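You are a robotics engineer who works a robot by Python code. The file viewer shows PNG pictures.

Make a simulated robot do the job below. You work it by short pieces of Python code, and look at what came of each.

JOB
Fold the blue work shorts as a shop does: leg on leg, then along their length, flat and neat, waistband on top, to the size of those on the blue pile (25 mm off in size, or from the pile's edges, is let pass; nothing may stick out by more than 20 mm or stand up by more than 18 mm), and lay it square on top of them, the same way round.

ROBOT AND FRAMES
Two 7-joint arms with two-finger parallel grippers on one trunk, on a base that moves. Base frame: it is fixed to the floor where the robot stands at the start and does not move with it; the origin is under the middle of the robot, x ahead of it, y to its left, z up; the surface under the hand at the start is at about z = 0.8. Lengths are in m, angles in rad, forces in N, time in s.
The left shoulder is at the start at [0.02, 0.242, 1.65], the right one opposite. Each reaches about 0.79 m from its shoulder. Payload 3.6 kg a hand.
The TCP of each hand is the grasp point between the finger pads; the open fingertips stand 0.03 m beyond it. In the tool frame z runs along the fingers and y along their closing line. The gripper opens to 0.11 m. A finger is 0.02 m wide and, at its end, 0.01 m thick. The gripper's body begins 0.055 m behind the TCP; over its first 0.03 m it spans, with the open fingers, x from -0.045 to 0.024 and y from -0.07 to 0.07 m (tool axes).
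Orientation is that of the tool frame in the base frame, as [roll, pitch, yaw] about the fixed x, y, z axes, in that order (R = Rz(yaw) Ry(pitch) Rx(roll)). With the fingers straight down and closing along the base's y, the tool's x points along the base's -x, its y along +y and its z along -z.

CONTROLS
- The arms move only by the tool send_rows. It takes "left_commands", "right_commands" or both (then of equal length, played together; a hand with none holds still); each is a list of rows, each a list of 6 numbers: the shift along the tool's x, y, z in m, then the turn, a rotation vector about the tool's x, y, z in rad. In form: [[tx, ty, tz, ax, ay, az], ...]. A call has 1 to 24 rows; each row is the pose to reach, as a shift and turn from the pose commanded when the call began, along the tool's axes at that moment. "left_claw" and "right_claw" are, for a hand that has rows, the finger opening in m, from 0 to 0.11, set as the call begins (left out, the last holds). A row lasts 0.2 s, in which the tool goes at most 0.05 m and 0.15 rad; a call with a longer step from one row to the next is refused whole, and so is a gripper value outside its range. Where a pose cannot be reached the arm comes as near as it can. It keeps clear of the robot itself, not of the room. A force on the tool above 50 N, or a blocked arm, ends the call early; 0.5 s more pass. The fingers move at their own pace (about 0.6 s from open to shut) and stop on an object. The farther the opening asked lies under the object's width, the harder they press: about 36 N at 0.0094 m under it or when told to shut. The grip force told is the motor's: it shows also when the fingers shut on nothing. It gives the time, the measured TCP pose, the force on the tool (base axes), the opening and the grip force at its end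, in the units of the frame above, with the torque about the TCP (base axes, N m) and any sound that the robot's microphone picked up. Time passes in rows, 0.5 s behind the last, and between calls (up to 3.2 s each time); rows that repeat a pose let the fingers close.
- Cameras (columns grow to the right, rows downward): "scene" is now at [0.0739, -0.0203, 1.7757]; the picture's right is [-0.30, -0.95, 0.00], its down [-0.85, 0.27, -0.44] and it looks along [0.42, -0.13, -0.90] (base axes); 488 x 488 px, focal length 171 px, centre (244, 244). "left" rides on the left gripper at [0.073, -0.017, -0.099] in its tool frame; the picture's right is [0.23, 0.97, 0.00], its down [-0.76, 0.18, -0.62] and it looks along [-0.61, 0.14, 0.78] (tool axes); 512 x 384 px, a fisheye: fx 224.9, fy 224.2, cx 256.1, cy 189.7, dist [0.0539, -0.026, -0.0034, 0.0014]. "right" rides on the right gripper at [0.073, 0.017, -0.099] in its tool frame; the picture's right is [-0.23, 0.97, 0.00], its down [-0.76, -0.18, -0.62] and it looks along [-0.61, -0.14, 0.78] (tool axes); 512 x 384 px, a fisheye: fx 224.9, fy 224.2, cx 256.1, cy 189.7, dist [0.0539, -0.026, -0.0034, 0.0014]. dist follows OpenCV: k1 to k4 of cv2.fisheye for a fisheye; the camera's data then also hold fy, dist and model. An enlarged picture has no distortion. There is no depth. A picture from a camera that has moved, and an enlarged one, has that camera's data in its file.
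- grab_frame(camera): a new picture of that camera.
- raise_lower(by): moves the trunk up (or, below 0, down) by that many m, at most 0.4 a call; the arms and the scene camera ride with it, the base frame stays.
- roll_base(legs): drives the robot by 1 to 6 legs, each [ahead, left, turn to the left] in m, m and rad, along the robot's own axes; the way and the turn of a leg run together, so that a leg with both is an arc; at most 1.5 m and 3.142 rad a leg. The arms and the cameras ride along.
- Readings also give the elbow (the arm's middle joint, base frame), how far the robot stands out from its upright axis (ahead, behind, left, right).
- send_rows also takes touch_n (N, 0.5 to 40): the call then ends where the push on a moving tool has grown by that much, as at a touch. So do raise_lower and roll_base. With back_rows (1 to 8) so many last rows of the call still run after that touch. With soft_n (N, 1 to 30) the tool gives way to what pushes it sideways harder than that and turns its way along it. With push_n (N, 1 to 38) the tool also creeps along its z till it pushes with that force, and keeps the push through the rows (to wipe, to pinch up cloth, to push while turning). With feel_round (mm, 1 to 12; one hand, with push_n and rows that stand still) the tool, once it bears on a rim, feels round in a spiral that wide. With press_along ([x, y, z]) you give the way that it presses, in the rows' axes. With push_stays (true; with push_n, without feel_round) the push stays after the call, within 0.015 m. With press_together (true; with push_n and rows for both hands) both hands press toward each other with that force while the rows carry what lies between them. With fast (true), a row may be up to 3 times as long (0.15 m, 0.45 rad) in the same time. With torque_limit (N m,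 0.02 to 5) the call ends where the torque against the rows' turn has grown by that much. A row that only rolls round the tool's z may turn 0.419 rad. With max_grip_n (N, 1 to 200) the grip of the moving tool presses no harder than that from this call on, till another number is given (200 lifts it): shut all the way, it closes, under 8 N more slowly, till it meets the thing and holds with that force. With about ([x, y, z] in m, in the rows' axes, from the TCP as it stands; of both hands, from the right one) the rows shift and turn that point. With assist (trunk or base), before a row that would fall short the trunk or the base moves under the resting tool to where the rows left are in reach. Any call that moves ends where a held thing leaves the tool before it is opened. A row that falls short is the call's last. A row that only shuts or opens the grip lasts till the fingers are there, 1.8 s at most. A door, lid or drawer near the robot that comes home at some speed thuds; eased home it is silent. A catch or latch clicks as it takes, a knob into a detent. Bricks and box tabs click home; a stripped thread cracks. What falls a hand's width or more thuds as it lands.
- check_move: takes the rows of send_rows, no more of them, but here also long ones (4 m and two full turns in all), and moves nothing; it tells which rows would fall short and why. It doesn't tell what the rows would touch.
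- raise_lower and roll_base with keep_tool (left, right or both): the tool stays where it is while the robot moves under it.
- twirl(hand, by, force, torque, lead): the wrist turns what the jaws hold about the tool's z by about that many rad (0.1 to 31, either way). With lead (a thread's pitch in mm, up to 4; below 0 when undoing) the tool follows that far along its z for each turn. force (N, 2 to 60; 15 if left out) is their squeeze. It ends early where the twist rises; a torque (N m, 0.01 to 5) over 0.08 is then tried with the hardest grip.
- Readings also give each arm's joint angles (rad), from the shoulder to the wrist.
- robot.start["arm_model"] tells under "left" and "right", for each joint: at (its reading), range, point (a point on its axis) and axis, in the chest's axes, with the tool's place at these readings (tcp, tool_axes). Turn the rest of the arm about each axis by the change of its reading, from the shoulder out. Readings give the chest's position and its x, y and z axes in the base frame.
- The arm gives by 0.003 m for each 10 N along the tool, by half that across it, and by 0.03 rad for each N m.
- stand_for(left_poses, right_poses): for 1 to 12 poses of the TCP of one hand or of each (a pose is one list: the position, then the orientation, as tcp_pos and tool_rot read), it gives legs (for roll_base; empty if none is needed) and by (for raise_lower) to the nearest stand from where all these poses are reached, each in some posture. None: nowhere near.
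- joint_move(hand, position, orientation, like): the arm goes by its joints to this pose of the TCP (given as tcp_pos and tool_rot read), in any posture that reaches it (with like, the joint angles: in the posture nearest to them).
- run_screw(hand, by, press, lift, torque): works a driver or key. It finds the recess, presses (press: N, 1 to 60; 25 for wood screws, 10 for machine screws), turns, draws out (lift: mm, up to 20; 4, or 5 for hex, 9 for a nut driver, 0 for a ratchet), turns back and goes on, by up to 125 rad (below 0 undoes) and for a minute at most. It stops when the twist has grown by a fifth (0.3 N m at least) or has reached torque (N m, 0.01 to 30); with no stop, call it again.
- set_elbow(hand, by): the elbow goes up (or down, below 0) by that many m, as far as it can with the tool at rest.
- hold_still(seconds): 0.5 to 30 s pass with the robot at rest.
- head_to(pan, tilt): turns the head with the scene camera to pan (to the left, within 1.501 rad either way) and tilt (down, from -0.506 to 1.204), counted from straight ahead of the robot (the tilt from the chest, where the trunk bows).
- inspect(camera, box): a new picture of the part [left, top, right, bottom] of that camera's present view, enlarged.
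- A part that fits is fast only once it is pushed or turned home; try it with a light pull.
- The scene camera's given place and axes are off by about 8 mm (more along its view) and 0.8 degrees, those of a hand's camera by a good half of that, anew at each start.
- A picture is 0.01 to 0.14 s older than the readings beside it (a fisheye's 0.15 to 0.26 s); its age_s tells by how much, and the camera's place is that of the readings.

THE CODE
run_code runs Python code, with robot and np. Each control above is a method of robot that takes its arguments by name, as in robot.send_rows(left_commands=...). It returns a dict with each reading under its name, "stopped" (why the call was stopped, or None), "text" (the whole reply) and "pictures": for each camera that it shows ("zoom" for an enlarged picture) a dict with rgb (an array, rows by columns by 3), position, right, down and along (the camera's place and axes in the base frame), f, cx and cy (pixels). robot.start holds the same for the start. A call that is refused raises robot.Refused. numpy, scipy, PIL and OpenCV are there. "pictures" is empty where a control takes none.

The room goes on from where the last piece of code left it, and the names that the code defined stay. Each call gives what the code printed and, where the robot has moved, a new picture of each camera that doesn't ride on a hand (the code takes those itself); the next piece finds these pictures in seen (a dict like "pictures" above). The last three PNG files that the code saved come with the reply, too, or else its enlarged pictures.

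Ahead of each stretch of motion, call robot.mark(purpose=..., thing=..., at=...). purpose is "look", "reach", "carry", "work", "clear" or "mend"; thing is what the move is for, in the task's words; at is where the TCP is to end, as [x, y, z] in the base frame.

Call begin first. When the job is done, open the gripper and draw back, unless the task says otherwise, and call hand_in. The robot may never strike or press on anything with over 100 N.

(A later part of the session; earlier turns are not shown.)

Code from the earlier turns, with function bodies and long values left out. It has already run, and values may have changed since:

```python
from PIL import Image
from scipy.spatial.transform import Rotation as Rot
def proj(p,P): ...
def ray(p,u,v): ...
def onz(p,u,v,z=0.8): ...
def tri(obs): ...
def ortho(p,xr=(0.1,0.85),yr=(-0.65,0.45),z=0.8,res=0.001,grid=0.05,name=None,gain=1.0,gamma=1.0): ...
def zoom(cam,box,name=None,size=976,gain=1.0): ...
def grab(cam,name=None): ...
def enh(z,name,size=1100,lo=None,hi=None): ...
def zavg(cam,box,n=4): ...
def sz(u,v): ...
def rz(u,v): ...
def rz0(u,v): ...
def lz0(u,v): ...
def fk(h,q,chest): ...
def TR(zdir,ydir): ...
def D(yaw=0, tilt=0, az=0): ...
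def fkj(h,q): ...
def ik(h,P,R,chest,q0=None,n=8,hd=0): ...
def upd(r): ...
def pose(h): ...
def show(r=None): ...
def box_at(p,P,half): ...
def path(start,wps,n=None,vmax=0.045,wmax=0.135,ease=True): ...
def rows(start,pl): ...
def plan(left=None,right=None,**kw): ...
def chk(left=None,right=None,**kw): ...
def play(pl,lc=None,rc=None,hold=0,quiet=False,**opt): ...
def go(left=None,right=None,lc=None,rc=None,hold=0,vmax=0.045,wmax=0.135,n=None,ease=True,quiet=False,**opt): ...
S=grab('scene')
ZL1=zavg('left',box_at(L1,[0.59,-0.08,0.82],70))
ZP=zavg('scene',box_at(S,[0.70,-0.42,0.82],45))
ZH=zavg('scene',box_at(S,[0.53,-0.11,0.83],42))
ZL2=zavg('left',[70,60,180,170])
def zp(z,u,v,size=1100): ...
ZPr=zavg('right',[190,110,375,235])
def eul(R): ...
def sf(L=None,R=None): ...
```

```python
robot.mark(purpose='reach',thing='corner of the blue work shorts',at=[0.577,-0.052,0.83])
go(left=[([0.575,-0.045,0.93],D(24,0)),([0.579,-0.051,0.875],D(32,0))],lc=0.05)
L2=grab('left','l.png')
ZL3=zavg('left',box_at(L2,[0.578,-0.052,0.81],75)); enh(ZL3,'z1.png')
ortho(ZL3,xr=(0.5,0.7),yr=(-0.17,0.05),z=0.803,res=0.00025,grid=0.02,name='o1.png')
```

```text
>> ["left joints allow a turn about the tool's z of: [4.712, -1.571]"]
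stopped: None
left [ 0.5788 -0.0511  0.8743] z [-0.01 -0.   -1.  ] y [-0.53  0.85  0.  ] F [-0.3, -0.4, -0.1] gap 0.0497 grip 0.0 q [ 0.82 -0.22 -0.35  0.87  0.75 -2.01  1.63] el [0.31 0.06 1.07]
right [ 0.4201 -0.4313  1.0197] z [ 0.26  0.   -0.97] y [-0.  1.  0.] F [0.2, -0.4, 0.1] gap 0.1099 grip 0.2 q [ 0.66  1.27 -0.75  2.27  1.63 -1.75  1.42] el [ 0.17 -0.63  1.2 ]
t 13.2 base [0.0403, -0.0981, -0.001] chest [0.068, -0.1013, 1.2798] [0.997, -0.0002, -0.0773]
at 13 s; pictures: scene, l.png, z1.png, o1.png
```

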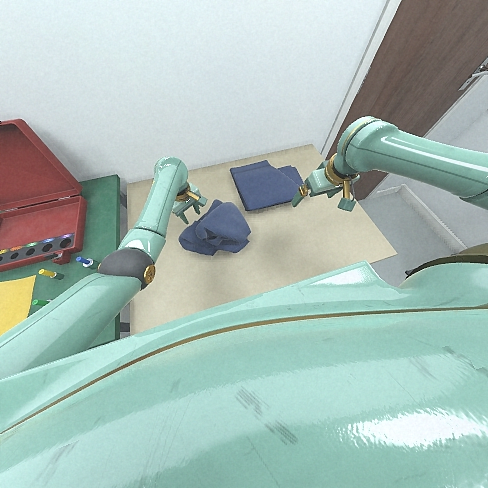

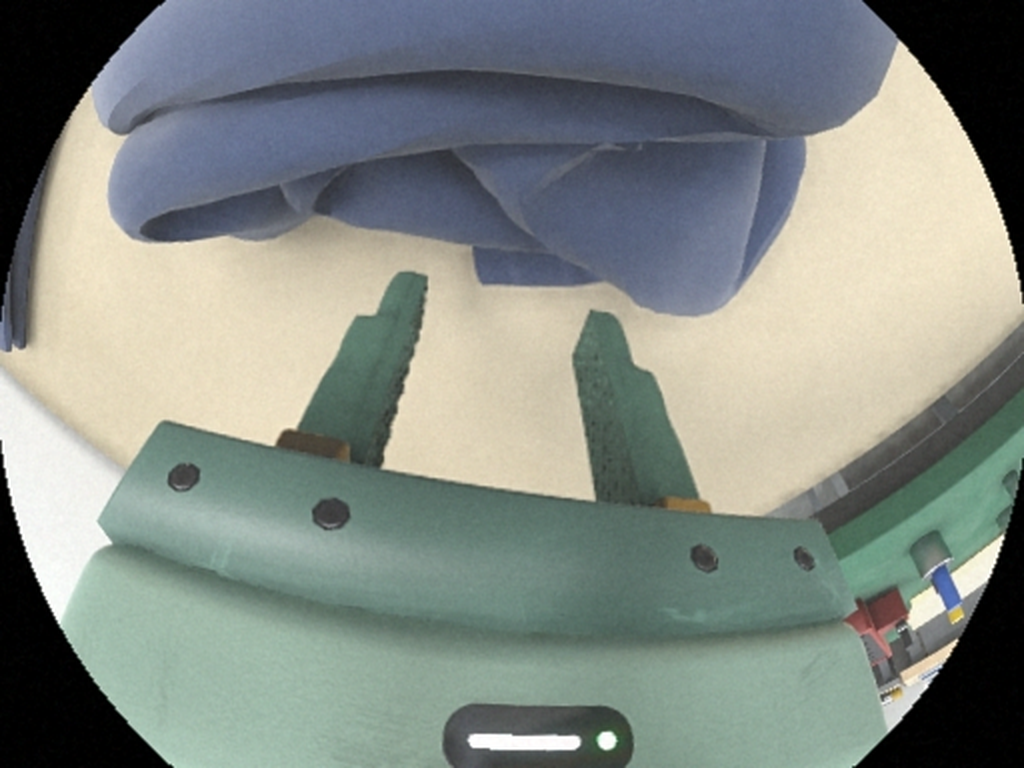

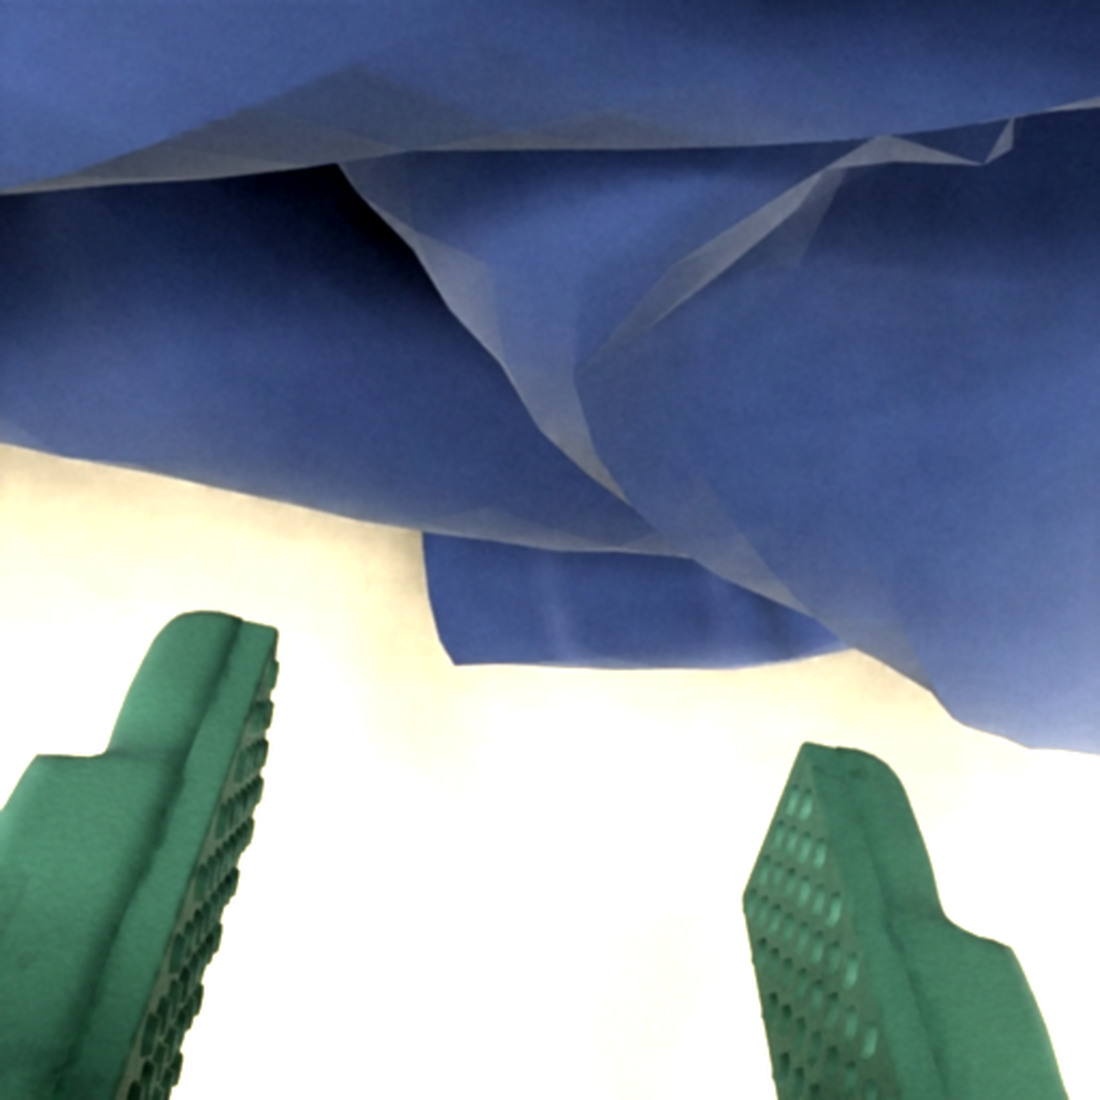

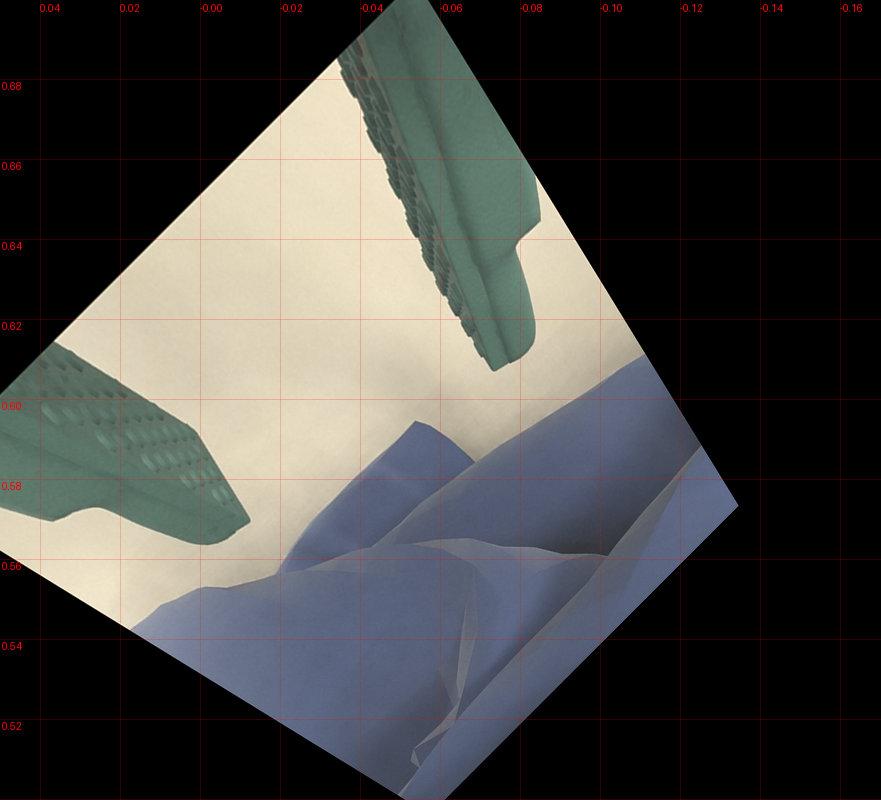

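```python
print('tip',tri([zp(ZL1,785,677),zp(ZL3,455,664)]))
print('stitch',tri([zp(ZL1,822,648),zp(ZL3,568,664)]))
print('junction',tri([zp(ZL1,778,563),zp(ZL3,692,558)]))
print('v',tri([zp(ZL1,590,480),zp(ZL3,577,370)]))
print('k',tri([zp(ZL1,660,325),zp(ZL3,985,163)]))
for z in [0.81,0.82,0.83]:
    print(z,[onz(*zp(ZL3,u,v),z)[:2].round(4) for u,v in [(0,442),(422,530),(692,558),(850,650),(960,722)]])
    print(z,[onz(*zp(ZL1,u,v),z)[:2].round(4) for u,v in [(470,688),(710,598),(778,563),(945,558)]])
```

```text
tip (array([ 0.59039865, -0.05653867,  0.81203518]), [0.0007, 0.0007])
stitch (array([ 0.57881439, -0.04885637,  0.81853259]), [0.0002, 0.0002])
junction (array([ 0.55545091, -0.05566674,  0.83909425]), [0.0, 0.0])
v (array([ 0.54460994, -0.08159454,  0.85854592]), [0.003, 0.003])
k (array([ 0.51695536, -0.07105158,  0.86154011]), [0.0004, 0.0004])
0.81 [array([ 0.6082, -0.1108]), array([ 0.582 , -0.0702]), array([ 0.5618, -0.0451]), array([ 0.5558, -0.0223]), array([ 0.5519, -0.0042])]
0.81 [array([ 0.6088, -0.1225]), array([ 0.5774, -0.0731]), array([ 0.5672, -0.0601]), array([ 0.5586, -0.0278])]
0.82 [array([ 0.6032, -0.1104]), array([ 0.5786, -0.0723]), array([ 0.5596, -0.0487]), array([ 0.554 , -0.0273]), array([ 0.5504, -0.0103])]
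0.82 [array([ 0.6032, -0.1186]), array([ 0.573 , -0.0711]), array([ 0.5632, -0.0586]), array([ 0.5548, -0.0274])]
0.83 [array([ 0.5982, -0.1101]), array([ 0.5752, -0.0744]), array([ 0.5574, -0.0524]), array([ 0.5521, -0.0323]), array([ 0.5488, -0.0165])]
0.83 [array([ 0.5976, -0.1148]), array([ 0.5686, -0.0691]), array([ 0.5591, -0.057 ]), array([ 0.5511, -0.0271])]
at 13 s; pictures: none, as the robot has not moved
```

```python
robot.mark(purpose='reach',thing='waist corner of the blue work shorts',at=[0.577,-0.052,0.83])
r=go(left=[([0.5775,-0.052,0.855],D(32,0)),([0.577,-0.052,0.82],None)],vmax=0.008,touch_n=4)
L3=grab('left','l.png')
```

```text
>> ["left joints allow a turn about the tool's z of: [4.712, -1.571]", "stopped in row 8 (left hand): the force on the tool changed by as much as was asked; the commanded pose now lies on the row's line, as far along as the tool got"]
stopped: stopped in row 8 (left hand): the force on the tool changed by as much as was asked; the commanded pose now lies on the row's line, as far along as the tool got
left [ 0.5768 -0.052   0.8314] z [-0.01 -0.   -1.  ] y [-0.53  0.85  0.  ] F [-0.1, -0.2, 0.9] gap 0.0497 grip 0.0 q [ 0.85 -0.22 -0.41  0.67  0.69 -1.77  1.53] el [0.32 0.06 1.08]
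right [ 0.4199 -0.4311  1.0197] z [ 0.26  0.   -0.97] y [-0.  1.  0.] F [-0.2, -0.1, 0.0] gap 0.1099 grip 0.2 q [ 0.66  1.27 -0.75  2.27  1.63 -1.75  1.42] el [ 0.17 -0.63  1.2 ]
t 15.9 base [0.0404, -0.0981, -0.001] chest [0.0677, -0.1012, 1.2797] [0.997, -0.0002, -0.0771]
at 16 s; pictures: scene, l.png
```

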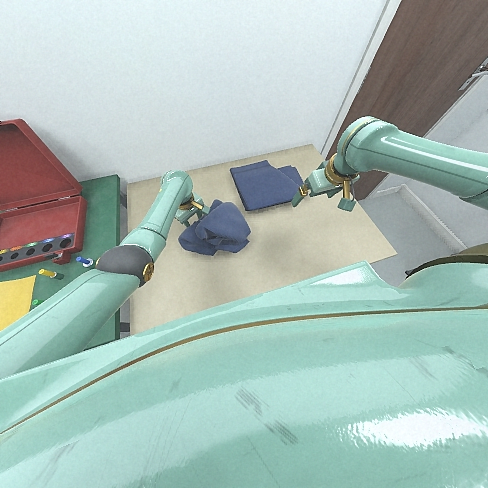

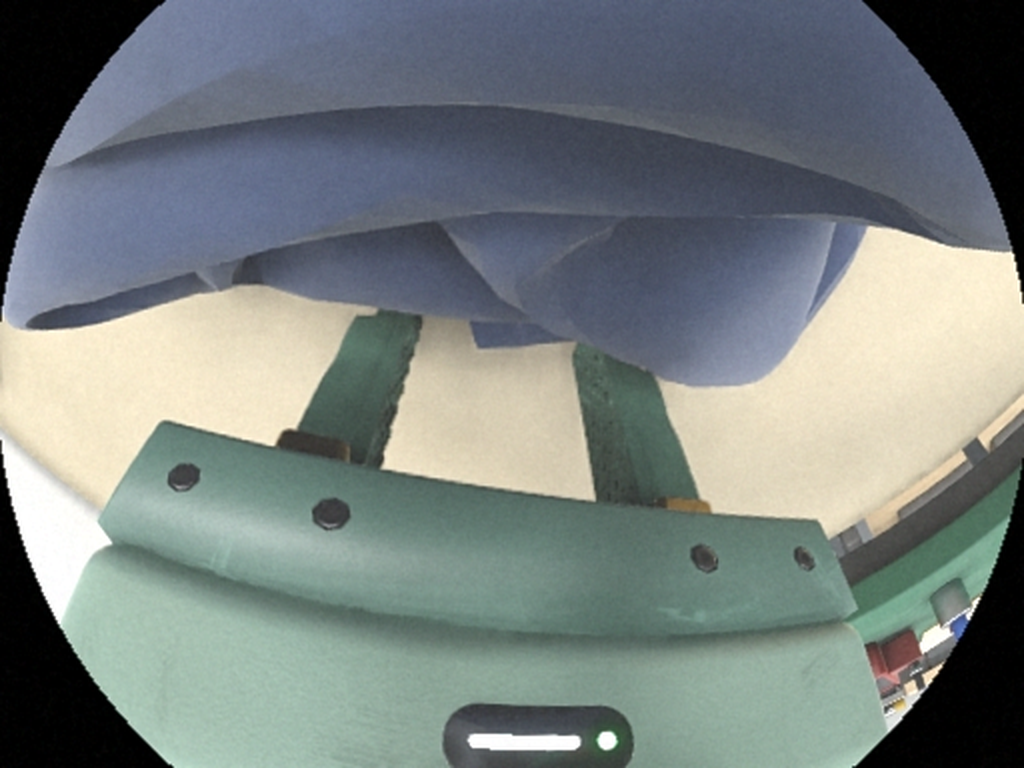

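```python
def pinch(hs,push=6,grip=15,n=9):
    a={}
    for h in hs: a[h+'_commands']=[[0]*6]*n; a[h+'_claw']=0.0
    r=upd(robot.send_rows(**a,push_n=push,max_grip_n=grip))
    print([l for l in r['text'].split('\n') if not any(l.startswith(k) for k in ['t:','left_','right_','trunk tr','robot x','stands','chest','head'])])
    show(r); return r
r=pinch(['left'])
L3=grab('left','l.png')
```

```text
["left joints allow a turn about the tool's z of: [4.712, -1.571]"]
stopped: None
left [ 0.5771 -0.0529  0.8305] z [-0.  0. -1.] y [-0.53  0.85  0.  ] F [-0.5, 1.0, 5.9] gap 0.0101 grip 16.0 q [ 0.86 -0.22 -0.41  0.66  0.68 -1.76  1.53] el [0.32 0.06 1.08]
right [ 0.4199 -0.4311  1.0198] z [ 0.26  0.   -0.97] y [-0.  1.  0.] F [0.1, -0.1, 0.0] gap 0.1099 grip 0.0 q [ 0.66  1.27 -0.75  2.27  1.63 -1.75  1.42] el [ 0.17 -0.63  1.2 ]
t 20.4 base [0.0403, -0.0981, -0.001] chest [0.0677, -0.1012, 1.2798] [0.997, -0.0002, -0.077]
at 20 s; pictures: scene, l.png
```

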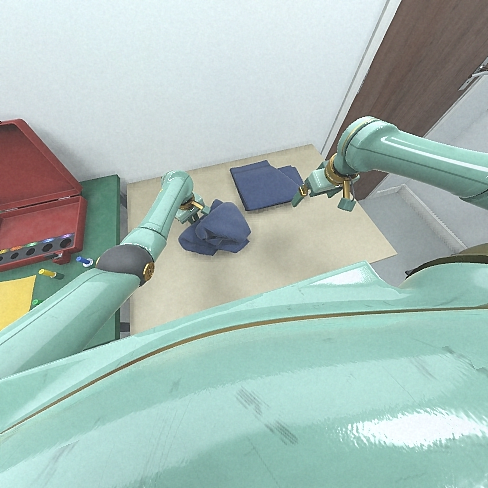

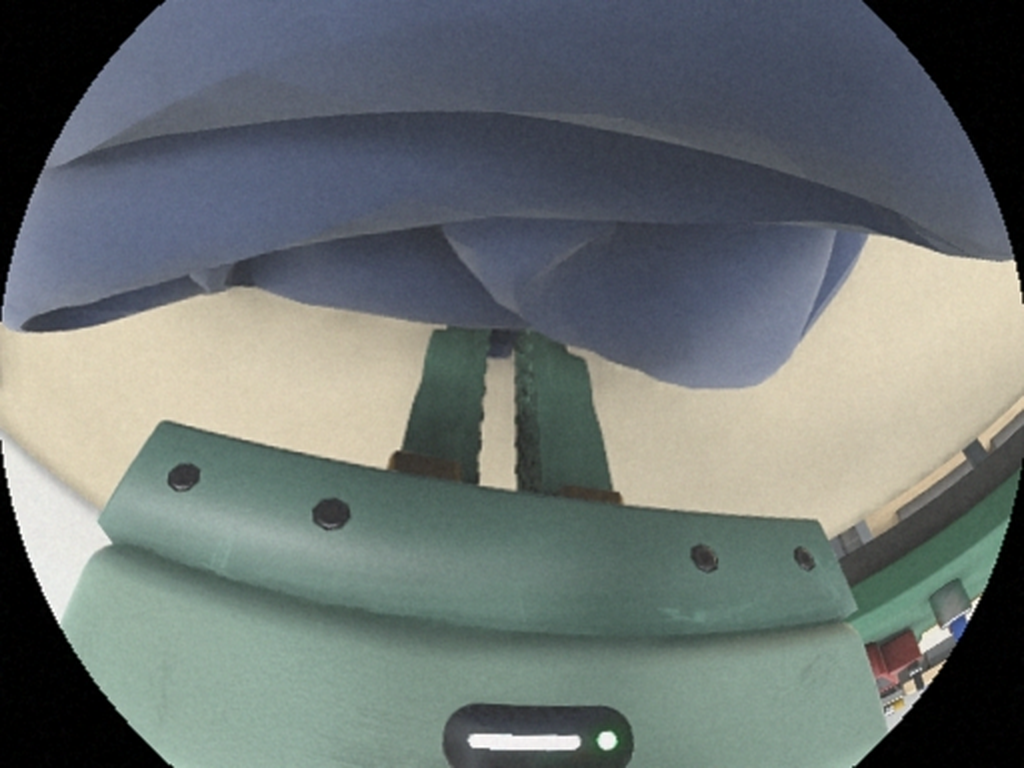

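```python
W=[([0.575,-0.05,0.93],D(30,5)),([0.56,-0.04,1.15],D(10,40,-5)),([0.55,-0.03,1.54],D(-10,85,-10))]
chk(left=W)
```

```text
17 rows: every row is in reach
at 20 s; pictures: scene
```

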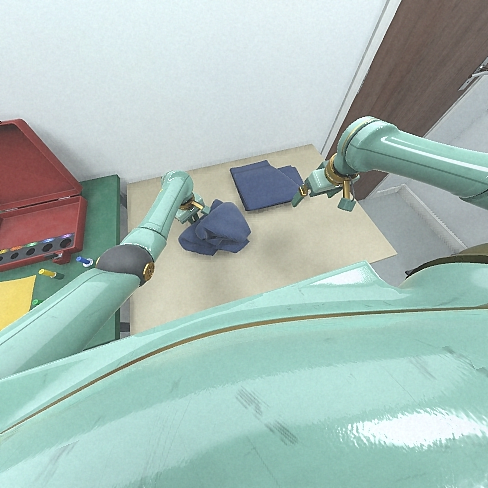

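```python
robot.mark(purpose='work',thing='blue work shorts: lift by the waist corner to let them hang out',at=[0.55,-0.03,1.54])
r=go(left=W,lc=0.0,vmax=0.033,max_grip_n=200)
r=upd(robot.head_to(pan=0.0,tilt=0.6))
S=grab('scene','s.png'); L3=grab('left','l.png'); R3=grab('right','r.png')
```

```text
>> ["left joints allow a turn about the tool's z of: [4.712, -2.094]"]
stopped: None
left [ 0.5482 -0.0289  1.5376] z [ 0.98 -0.17 -0.09] y [ 0.17  0.99 -0.  ] F [-4.5, 2.3, -1.6] gap 0.0035 grip 10.1 q [ 1.58 -0.08 -0.38  1.83  0.94 -2.29  1.23] el [0.4  0.11 1.29]
right [ 0.4203 -0.4312  1.0195] z [ 0.26  0.   -0.97] y [0. 1. 0.] F [0.2, -0.3, 0.2] gap 0.1099 grip 0.1 q [ 0.66  1.27 -0.75  2.27  1.63 -1.75  1.42] el [ 0.17 -0.63  1.2 ]
t 25.6 base [0.0403, -0.0981, -0.001] chest [0.0682, -0.1012, 1.2798] [0.997, -0.0002, -0.0775]
at 29 s; pictures: scene, s.png, l.png, r.png
```

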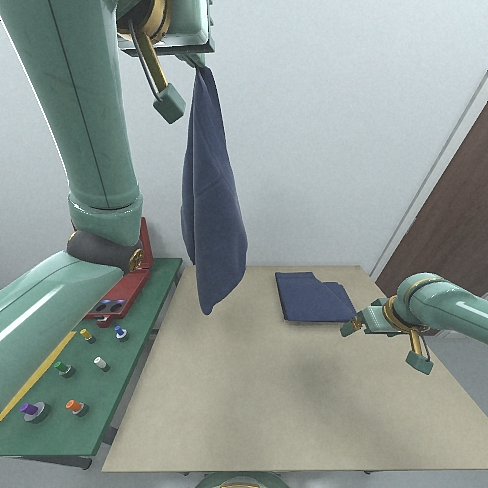

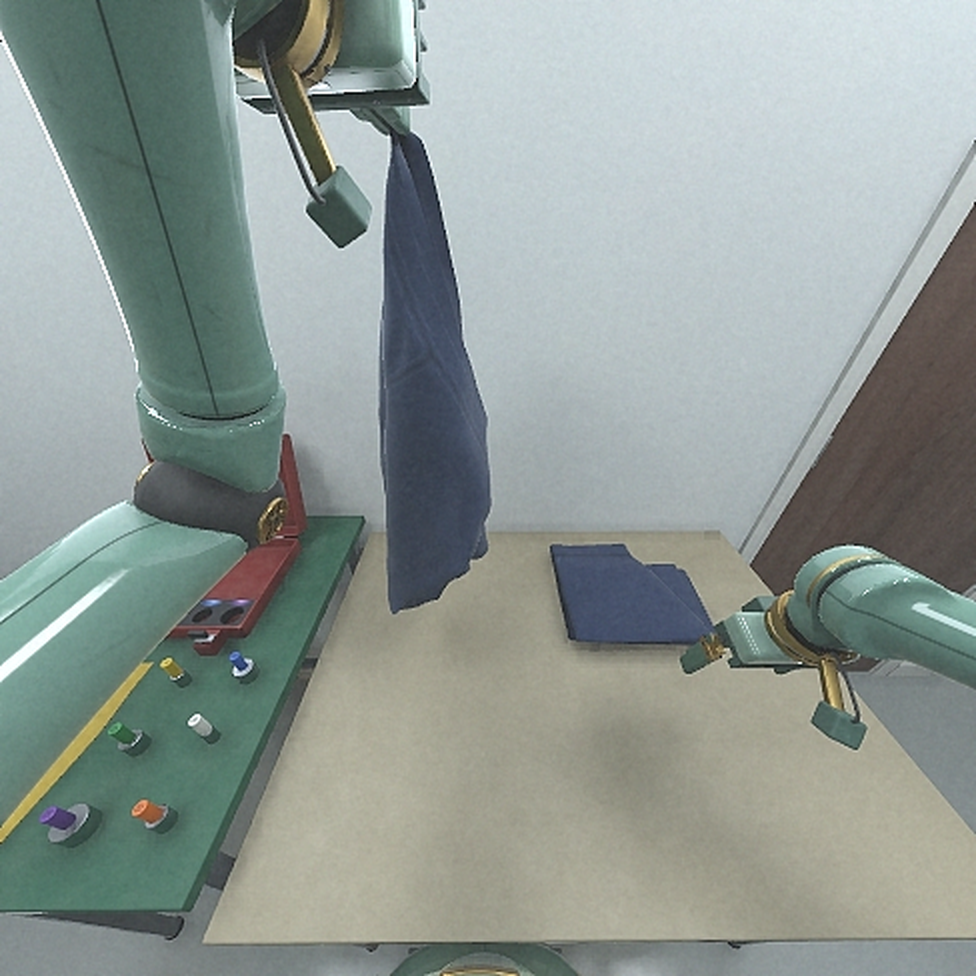

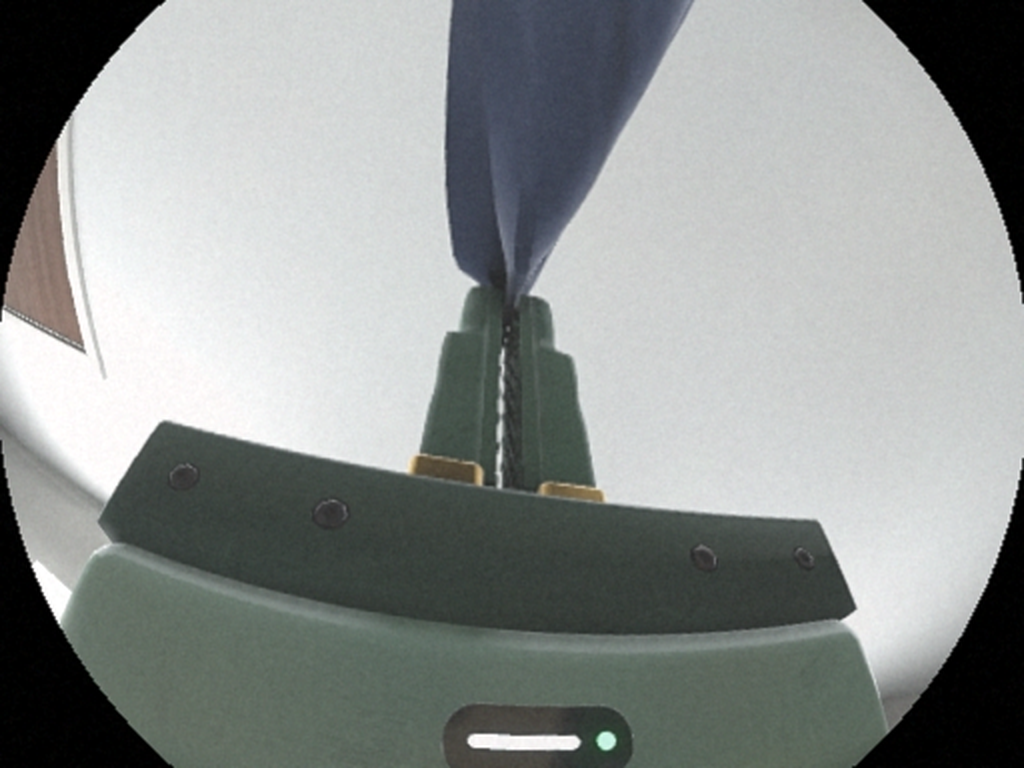

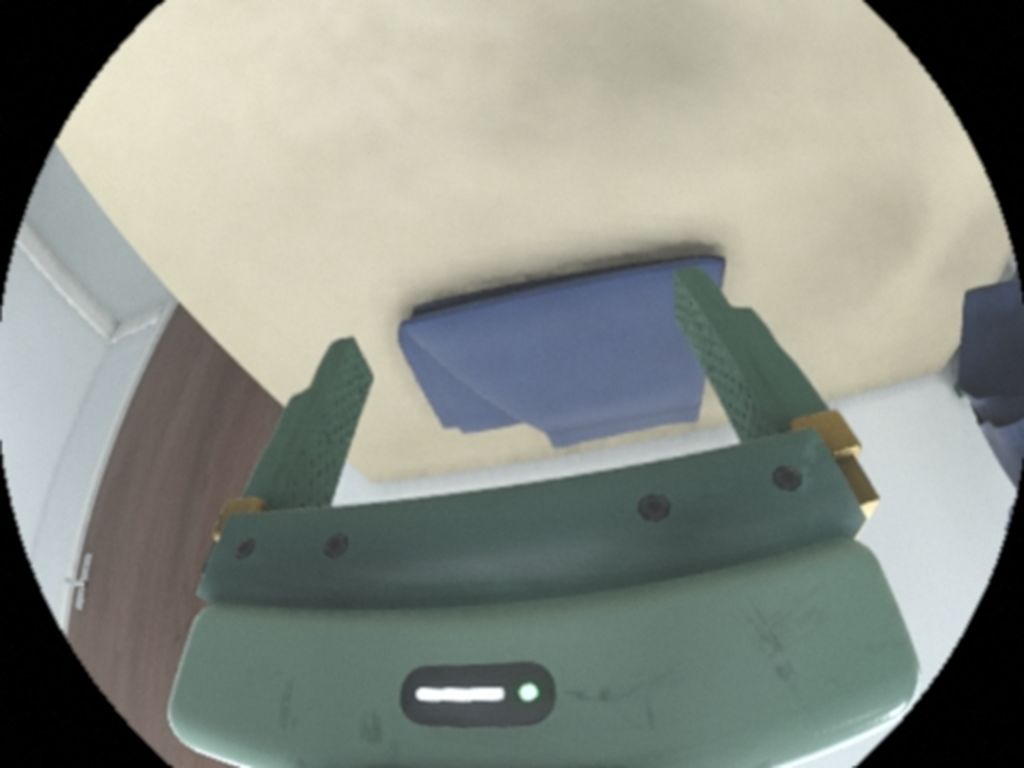

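```python
S=grab('scene','s.png')
ZA=zavg('scene',[150,110,290,250],n=2); enh(ZA,'z1.png')
ZB=zavg('scene',[150,190,290,330],n=2); enh(ZB,'z2.png')
print(robot.grab_frame(camera='left')['text'])
```

```text
taken
at 34 s; pictures: s.png, z1.png, z2.png
```

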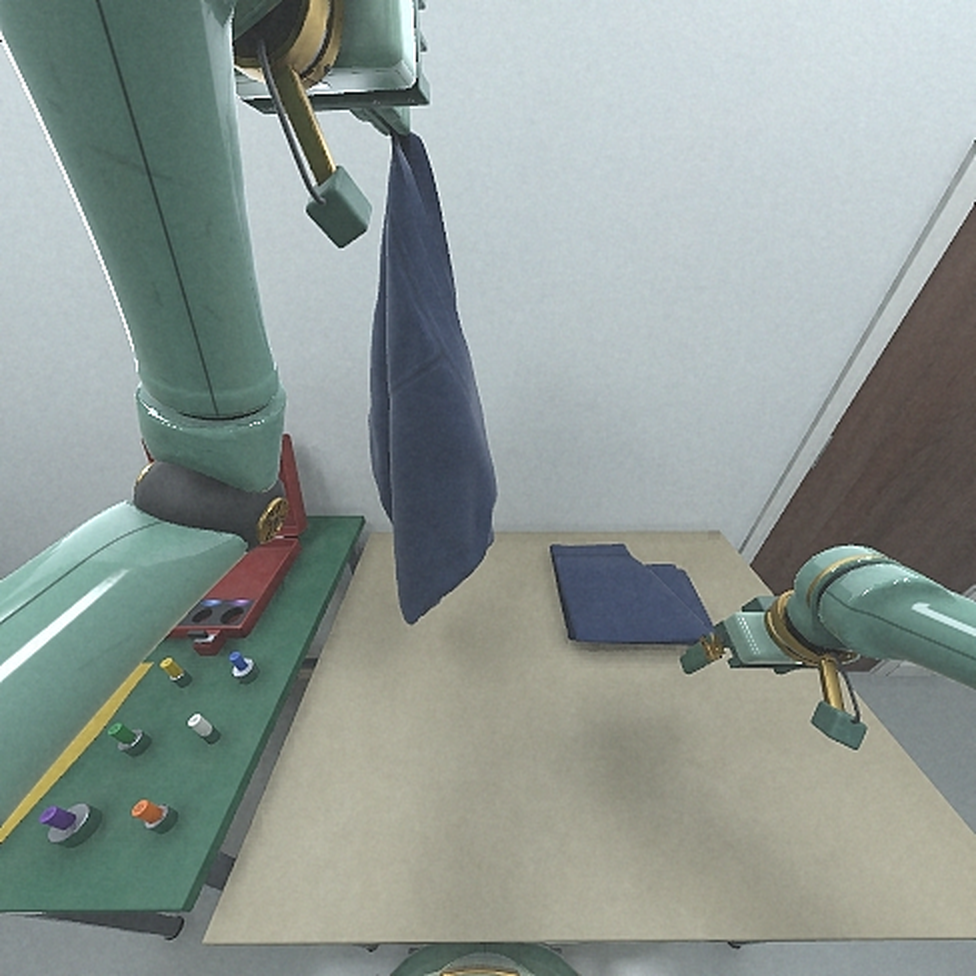

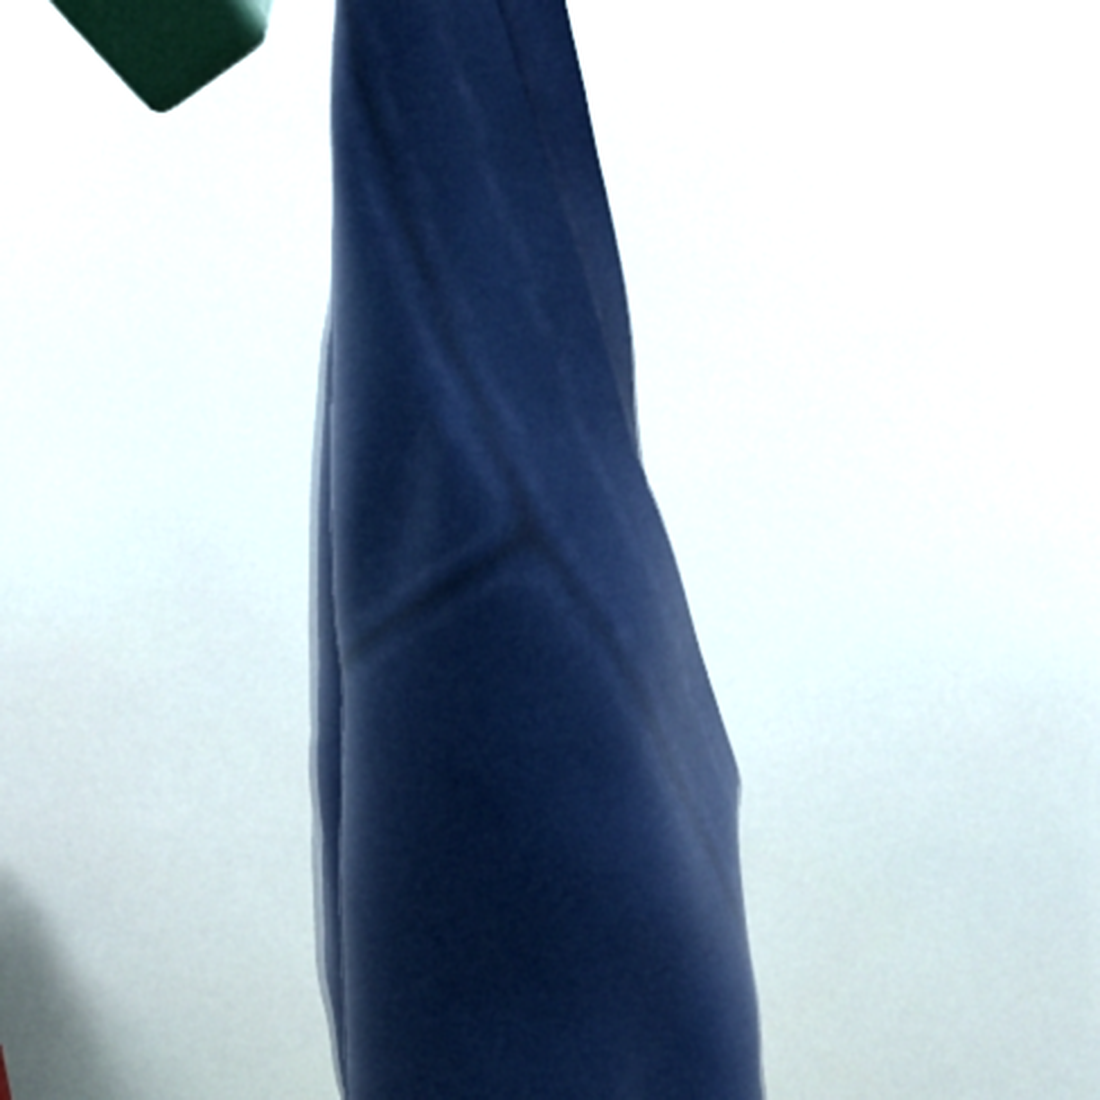

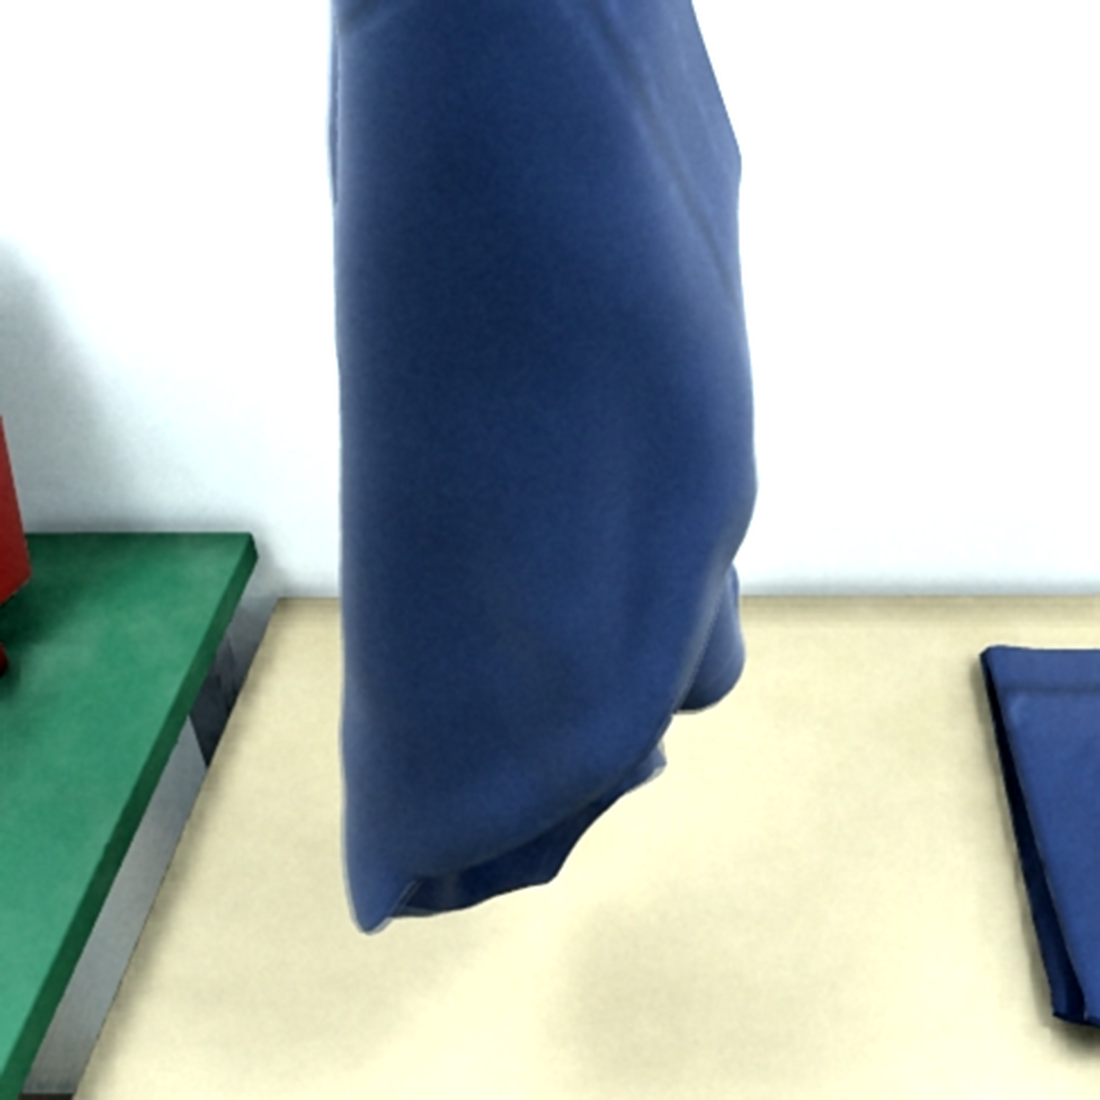

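```python
W=[([0.57,-0.26,1.15],D(75,88,75))]
chk(right=W)
W2=[([0.60,-0.26,1.15],D(90,88,90))]
chk(right=W2)
chk(right=W2+[([0.66,-0.05,1.17],D(90,88,90))])
chk(right=W+[([0.66,-0.05,1.17],D(75,88,75))])
```

```text
14 rows: every row is in reach
15 rows: every row is in reach
23 rows: every row is in reach
22 rows: every row is in reach
at 38 s; pictures: scene
```

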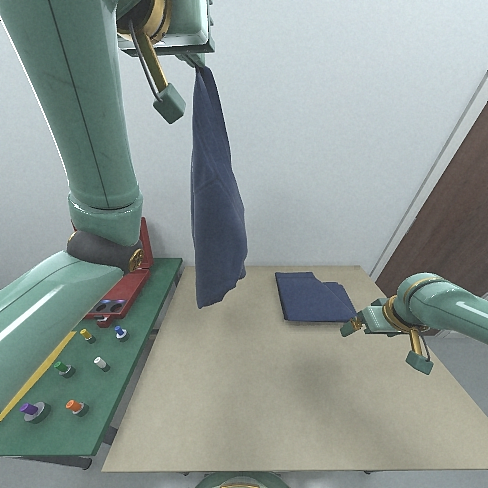

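```python
robot.mark(purpose='reach',thing='second waist corner of the blue work shorts',at=[0.60,-0.26,1.15])
go(right=W2,rc=0.07)
R4=grab('right'); Image.fromarray(R4['rgb'][::-1,::-1]).resize((1024,768),Image.LANCZOS).save('r.png')
Z=zoom('right',[150,20,350,220]); Z2=dict(Z); Z2['rgb']=Z['rgb'][::-1,::-1]; enh(Z2,'z1.png')
S=grab('scene','s.png')
```

```text
>> ["right joints allow a turn about the tool's z of: [3.84, -2.967]"]
stopped: None
left [ 0.548  -0.0293  1.5375] z [ 0.98 -0.17 -0.08] y [ 0.17  0.99 -0.  ] F [-4.4, 2.5, -1.8] gap 0.0035 grip 10.3 q [ 1.58 -0.08 -0.38  1.83  0.94 -2.3   1.23] el [0.4  0.1  1.29]
right [ 0.5998 -0.26    1.151 ] z [ 0.    1.   -0.03] y [-1.  0. -0.] F [1.0, -0.5, -1.0] gap 0.07 grip 0.0 q [ 0.92  0.48 -0.44  1.14  2.69 -1.71 -0.8 ] el [ 0.32 -0.48  1.11]
t 41.4 base [0.0403, -0.0981, -0.001] chest [0.0683, -0.1012, 1.2798] [0.997, -0.0002, -0.0776]
at 42 s; pictures: scene, r.png, z1.png, s.png
```

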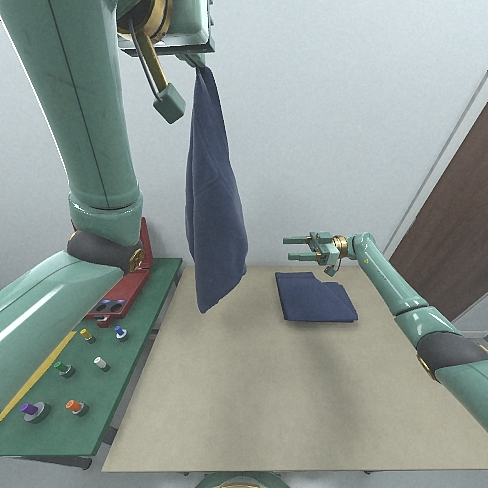

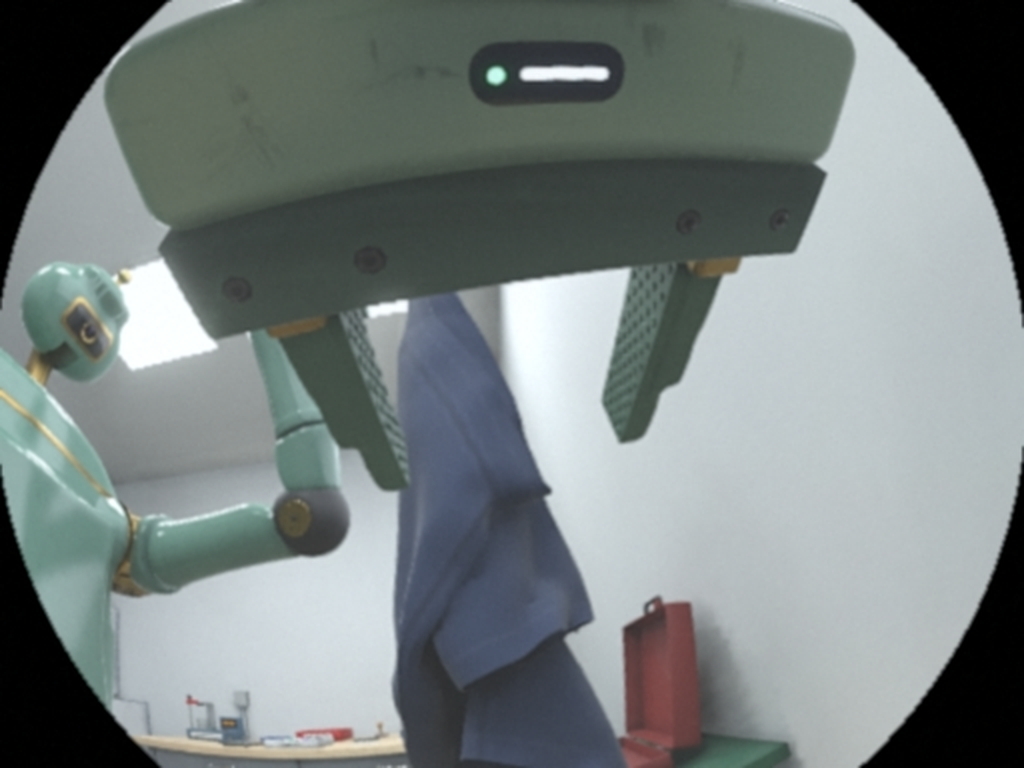

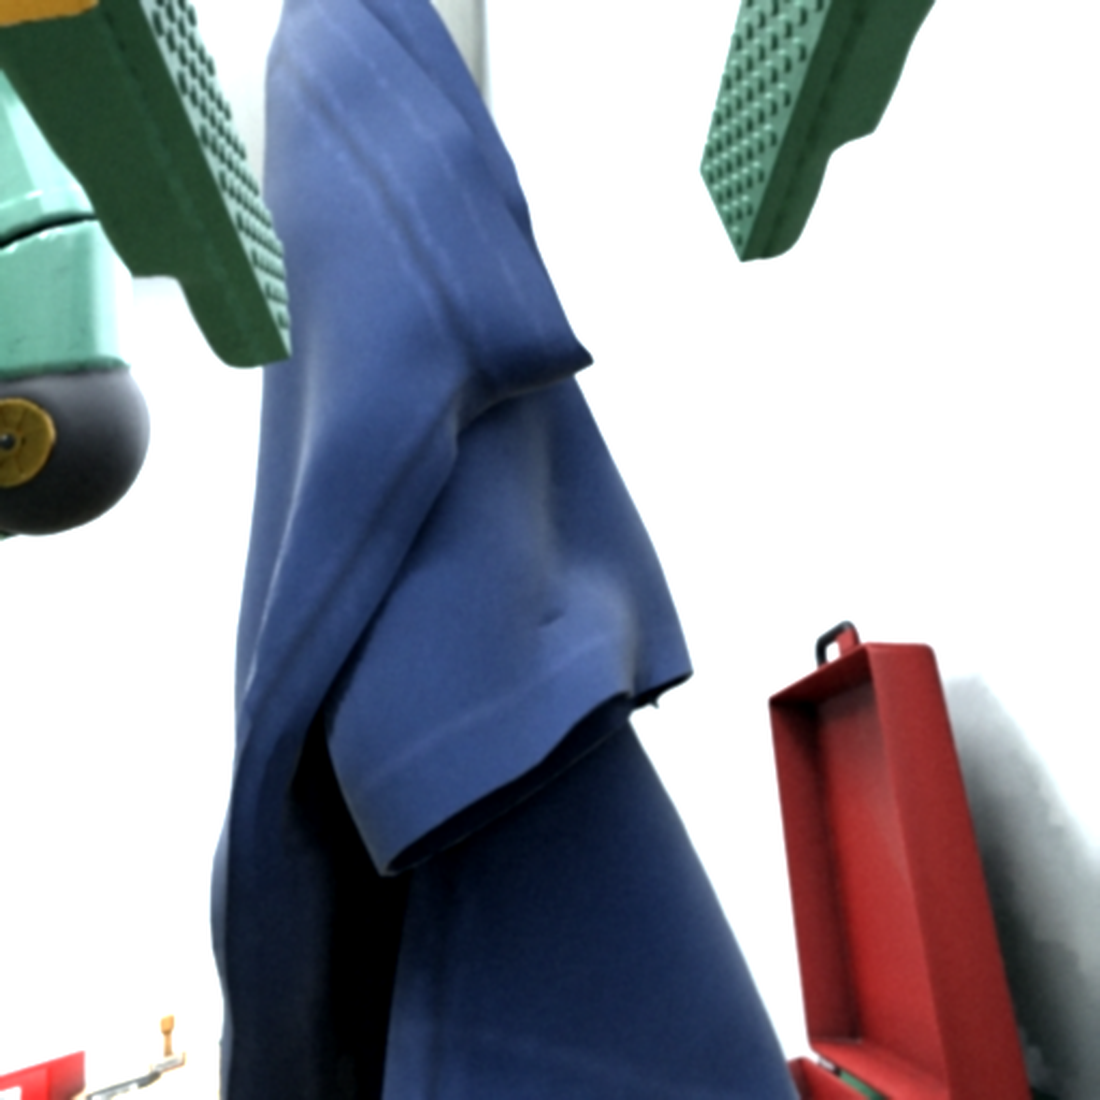

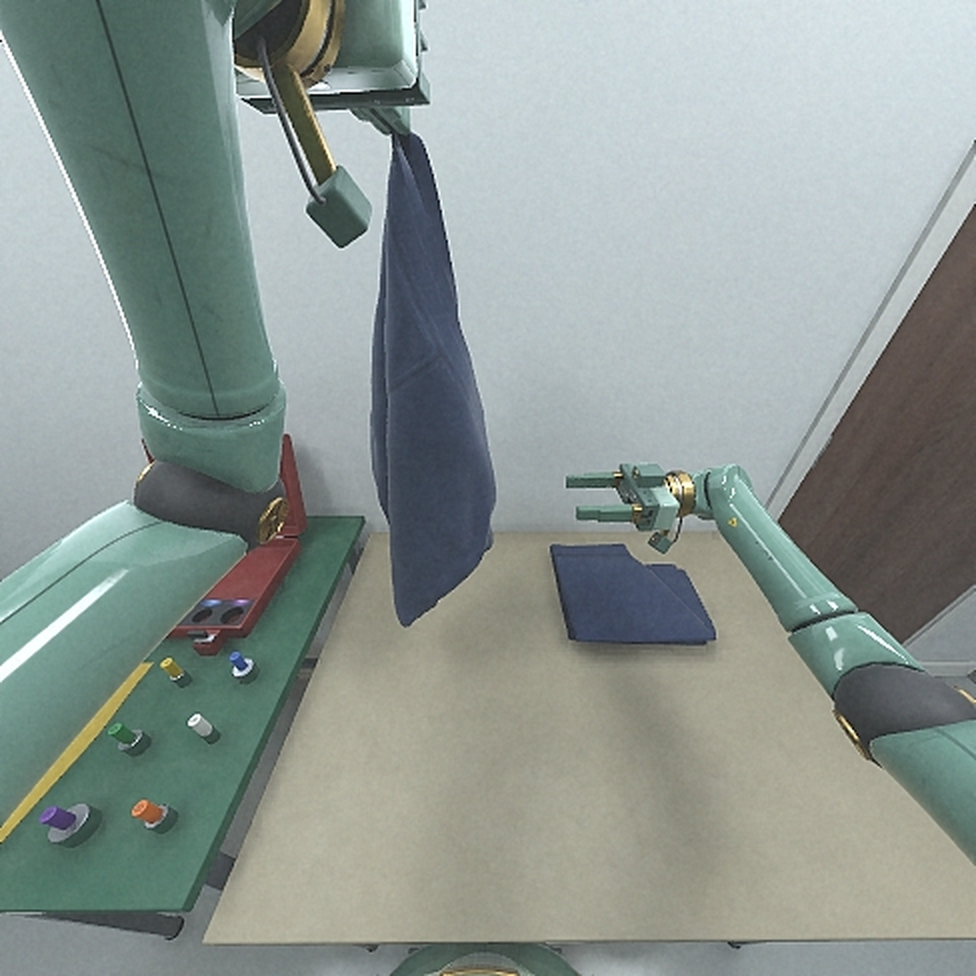

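```python
def zf(z,u,v,size=1100):
    k=z['rgb'].shape[1]/size; return (z,z['rgb'].shape[1]-u*k,z['rgb'].shape[0]-v*k)
def ony(p,u,v,y):
    d=ray(p,u,v); return p['position']+d*(y-p['position'][1])/d[1]
def onx(p,u,v,x):
    d=ray(p,u,v); return p['position']+d*(x-p['position'][0])/d[0]
tipL=pose('left')[0]+0.025*pose('left')[1][:,2]
for y in [-0.14,-0.11,-0.08,-0.05,-0.02]:
    c=ony(*zf(Z,592,362),y); b=ony(*zf(Z,485,385),y); print(y,c.round(3),np.linalg.norm(c-tipL).round(3),'band',np.linalg.norm(c-b).round(3),proj(S,c).round(0))
ims=[]
for i in range(6):
    z=zoom('right',[190,90,290,190]); z2=dict(z); z2['rgb']=z['rgb'][::-1,::-1]; ims.append(enh(z2,None,400))
Wd=Image.new('RGB',(1200,800))
for i,m in enumerate(ims): Wd.paste(m,(400*(i%3),400*(i//3)))
Wd.save('z1.png')
```

```text
-0.14 [ 0.627 -0.14   1.17 ] 0.385 band 0.027 [257. 237.]
-0.11 [ 0.633 -0.11   1.182] 0.367 band 0.031 [247. 233.]
-0.08 [ 0.639 -0.08   1.194] 0.351 band 0.035 [237. 228.]
-0.05 [ 0.645 -0.05   1.206] 0.337 band 0.039 [227. 224.]
-0.02 [ 0.651 -0.02   1.218] 0.327 band 0.042 [217. 219.]
at 42 s; pictures: z1.png
```

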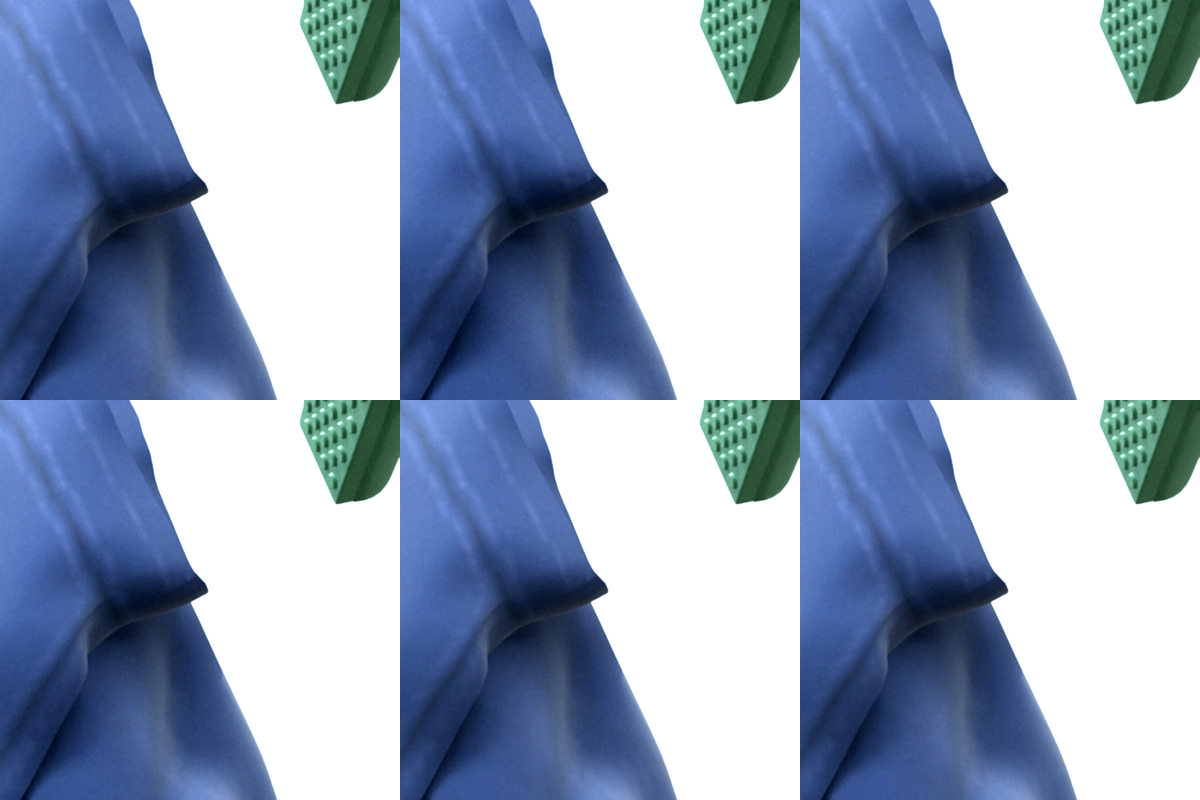

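```python
def minjerk(N):
    t=np.arange(1,N+1)/N; return 10*t**3-15*t**4+6*t**5
p0,R0=pose('left'); pl=[]
for s in minjerk(22):
    Q=Rot.from_euler('z',-78*s,degrees=True).as_matrix()
    pl.append((tipL+Q@(p0-tipL)+np.array([0,0,-0.03*s]),Q@R0))
print(robot.check_move(left_commands=rows(pose('left'),pl))['text'])
```

```text
every row is in reach
at 42 s; pictures: scene
```

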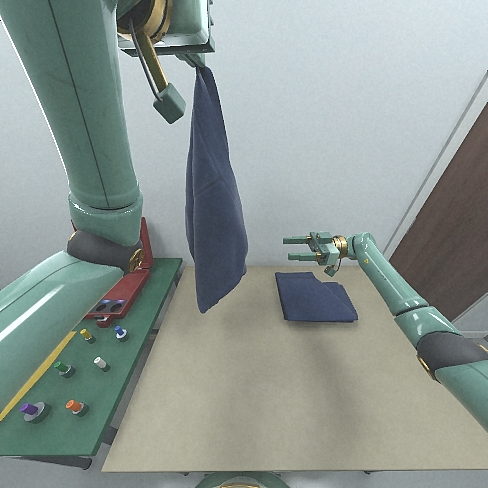

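```python
robot.mark(purpose='work',thing='blue work shorts: turn the free waist corner toward the right hand',at=[float(v) for v in pl[-1][0]])
r=play({'left':pl})
```

```text
>> ["left joints allow a turn about the tool's z of: [3.665, -3.316]"]
stopped: None
left [ 0.5719 -0.0085  1.5077] z [ 0.04 -1.   -0.09] y [ 1.    0.04 -0.  ] F [-2.6, 0.9, -4.5] gap 0.0035 grip 10.4 q [ 1.58  0.05  0.06  1.14  2.24 -2.1   0.22] el [0.4  0.16 1.29]
right [ 0.6    -0.2599  1.1503] z [ 0.    1.   -0.03] y [-1.  0.  0.] F [0.9, -0.6, -0.9] gap 0.07 grip 0.1 q [ 0.92  0.48 -0.44  1.14  2.69 -1.72 -0.8 ] el [ 0.32 -0.48  1.11]
t 46.3 base [0.0403, -0.0981, -0.001] chest [0.0682, -0.1009, 1.2806] [0.997, -0.0002, -0.0772]
at 46 s; pictures: scene
```

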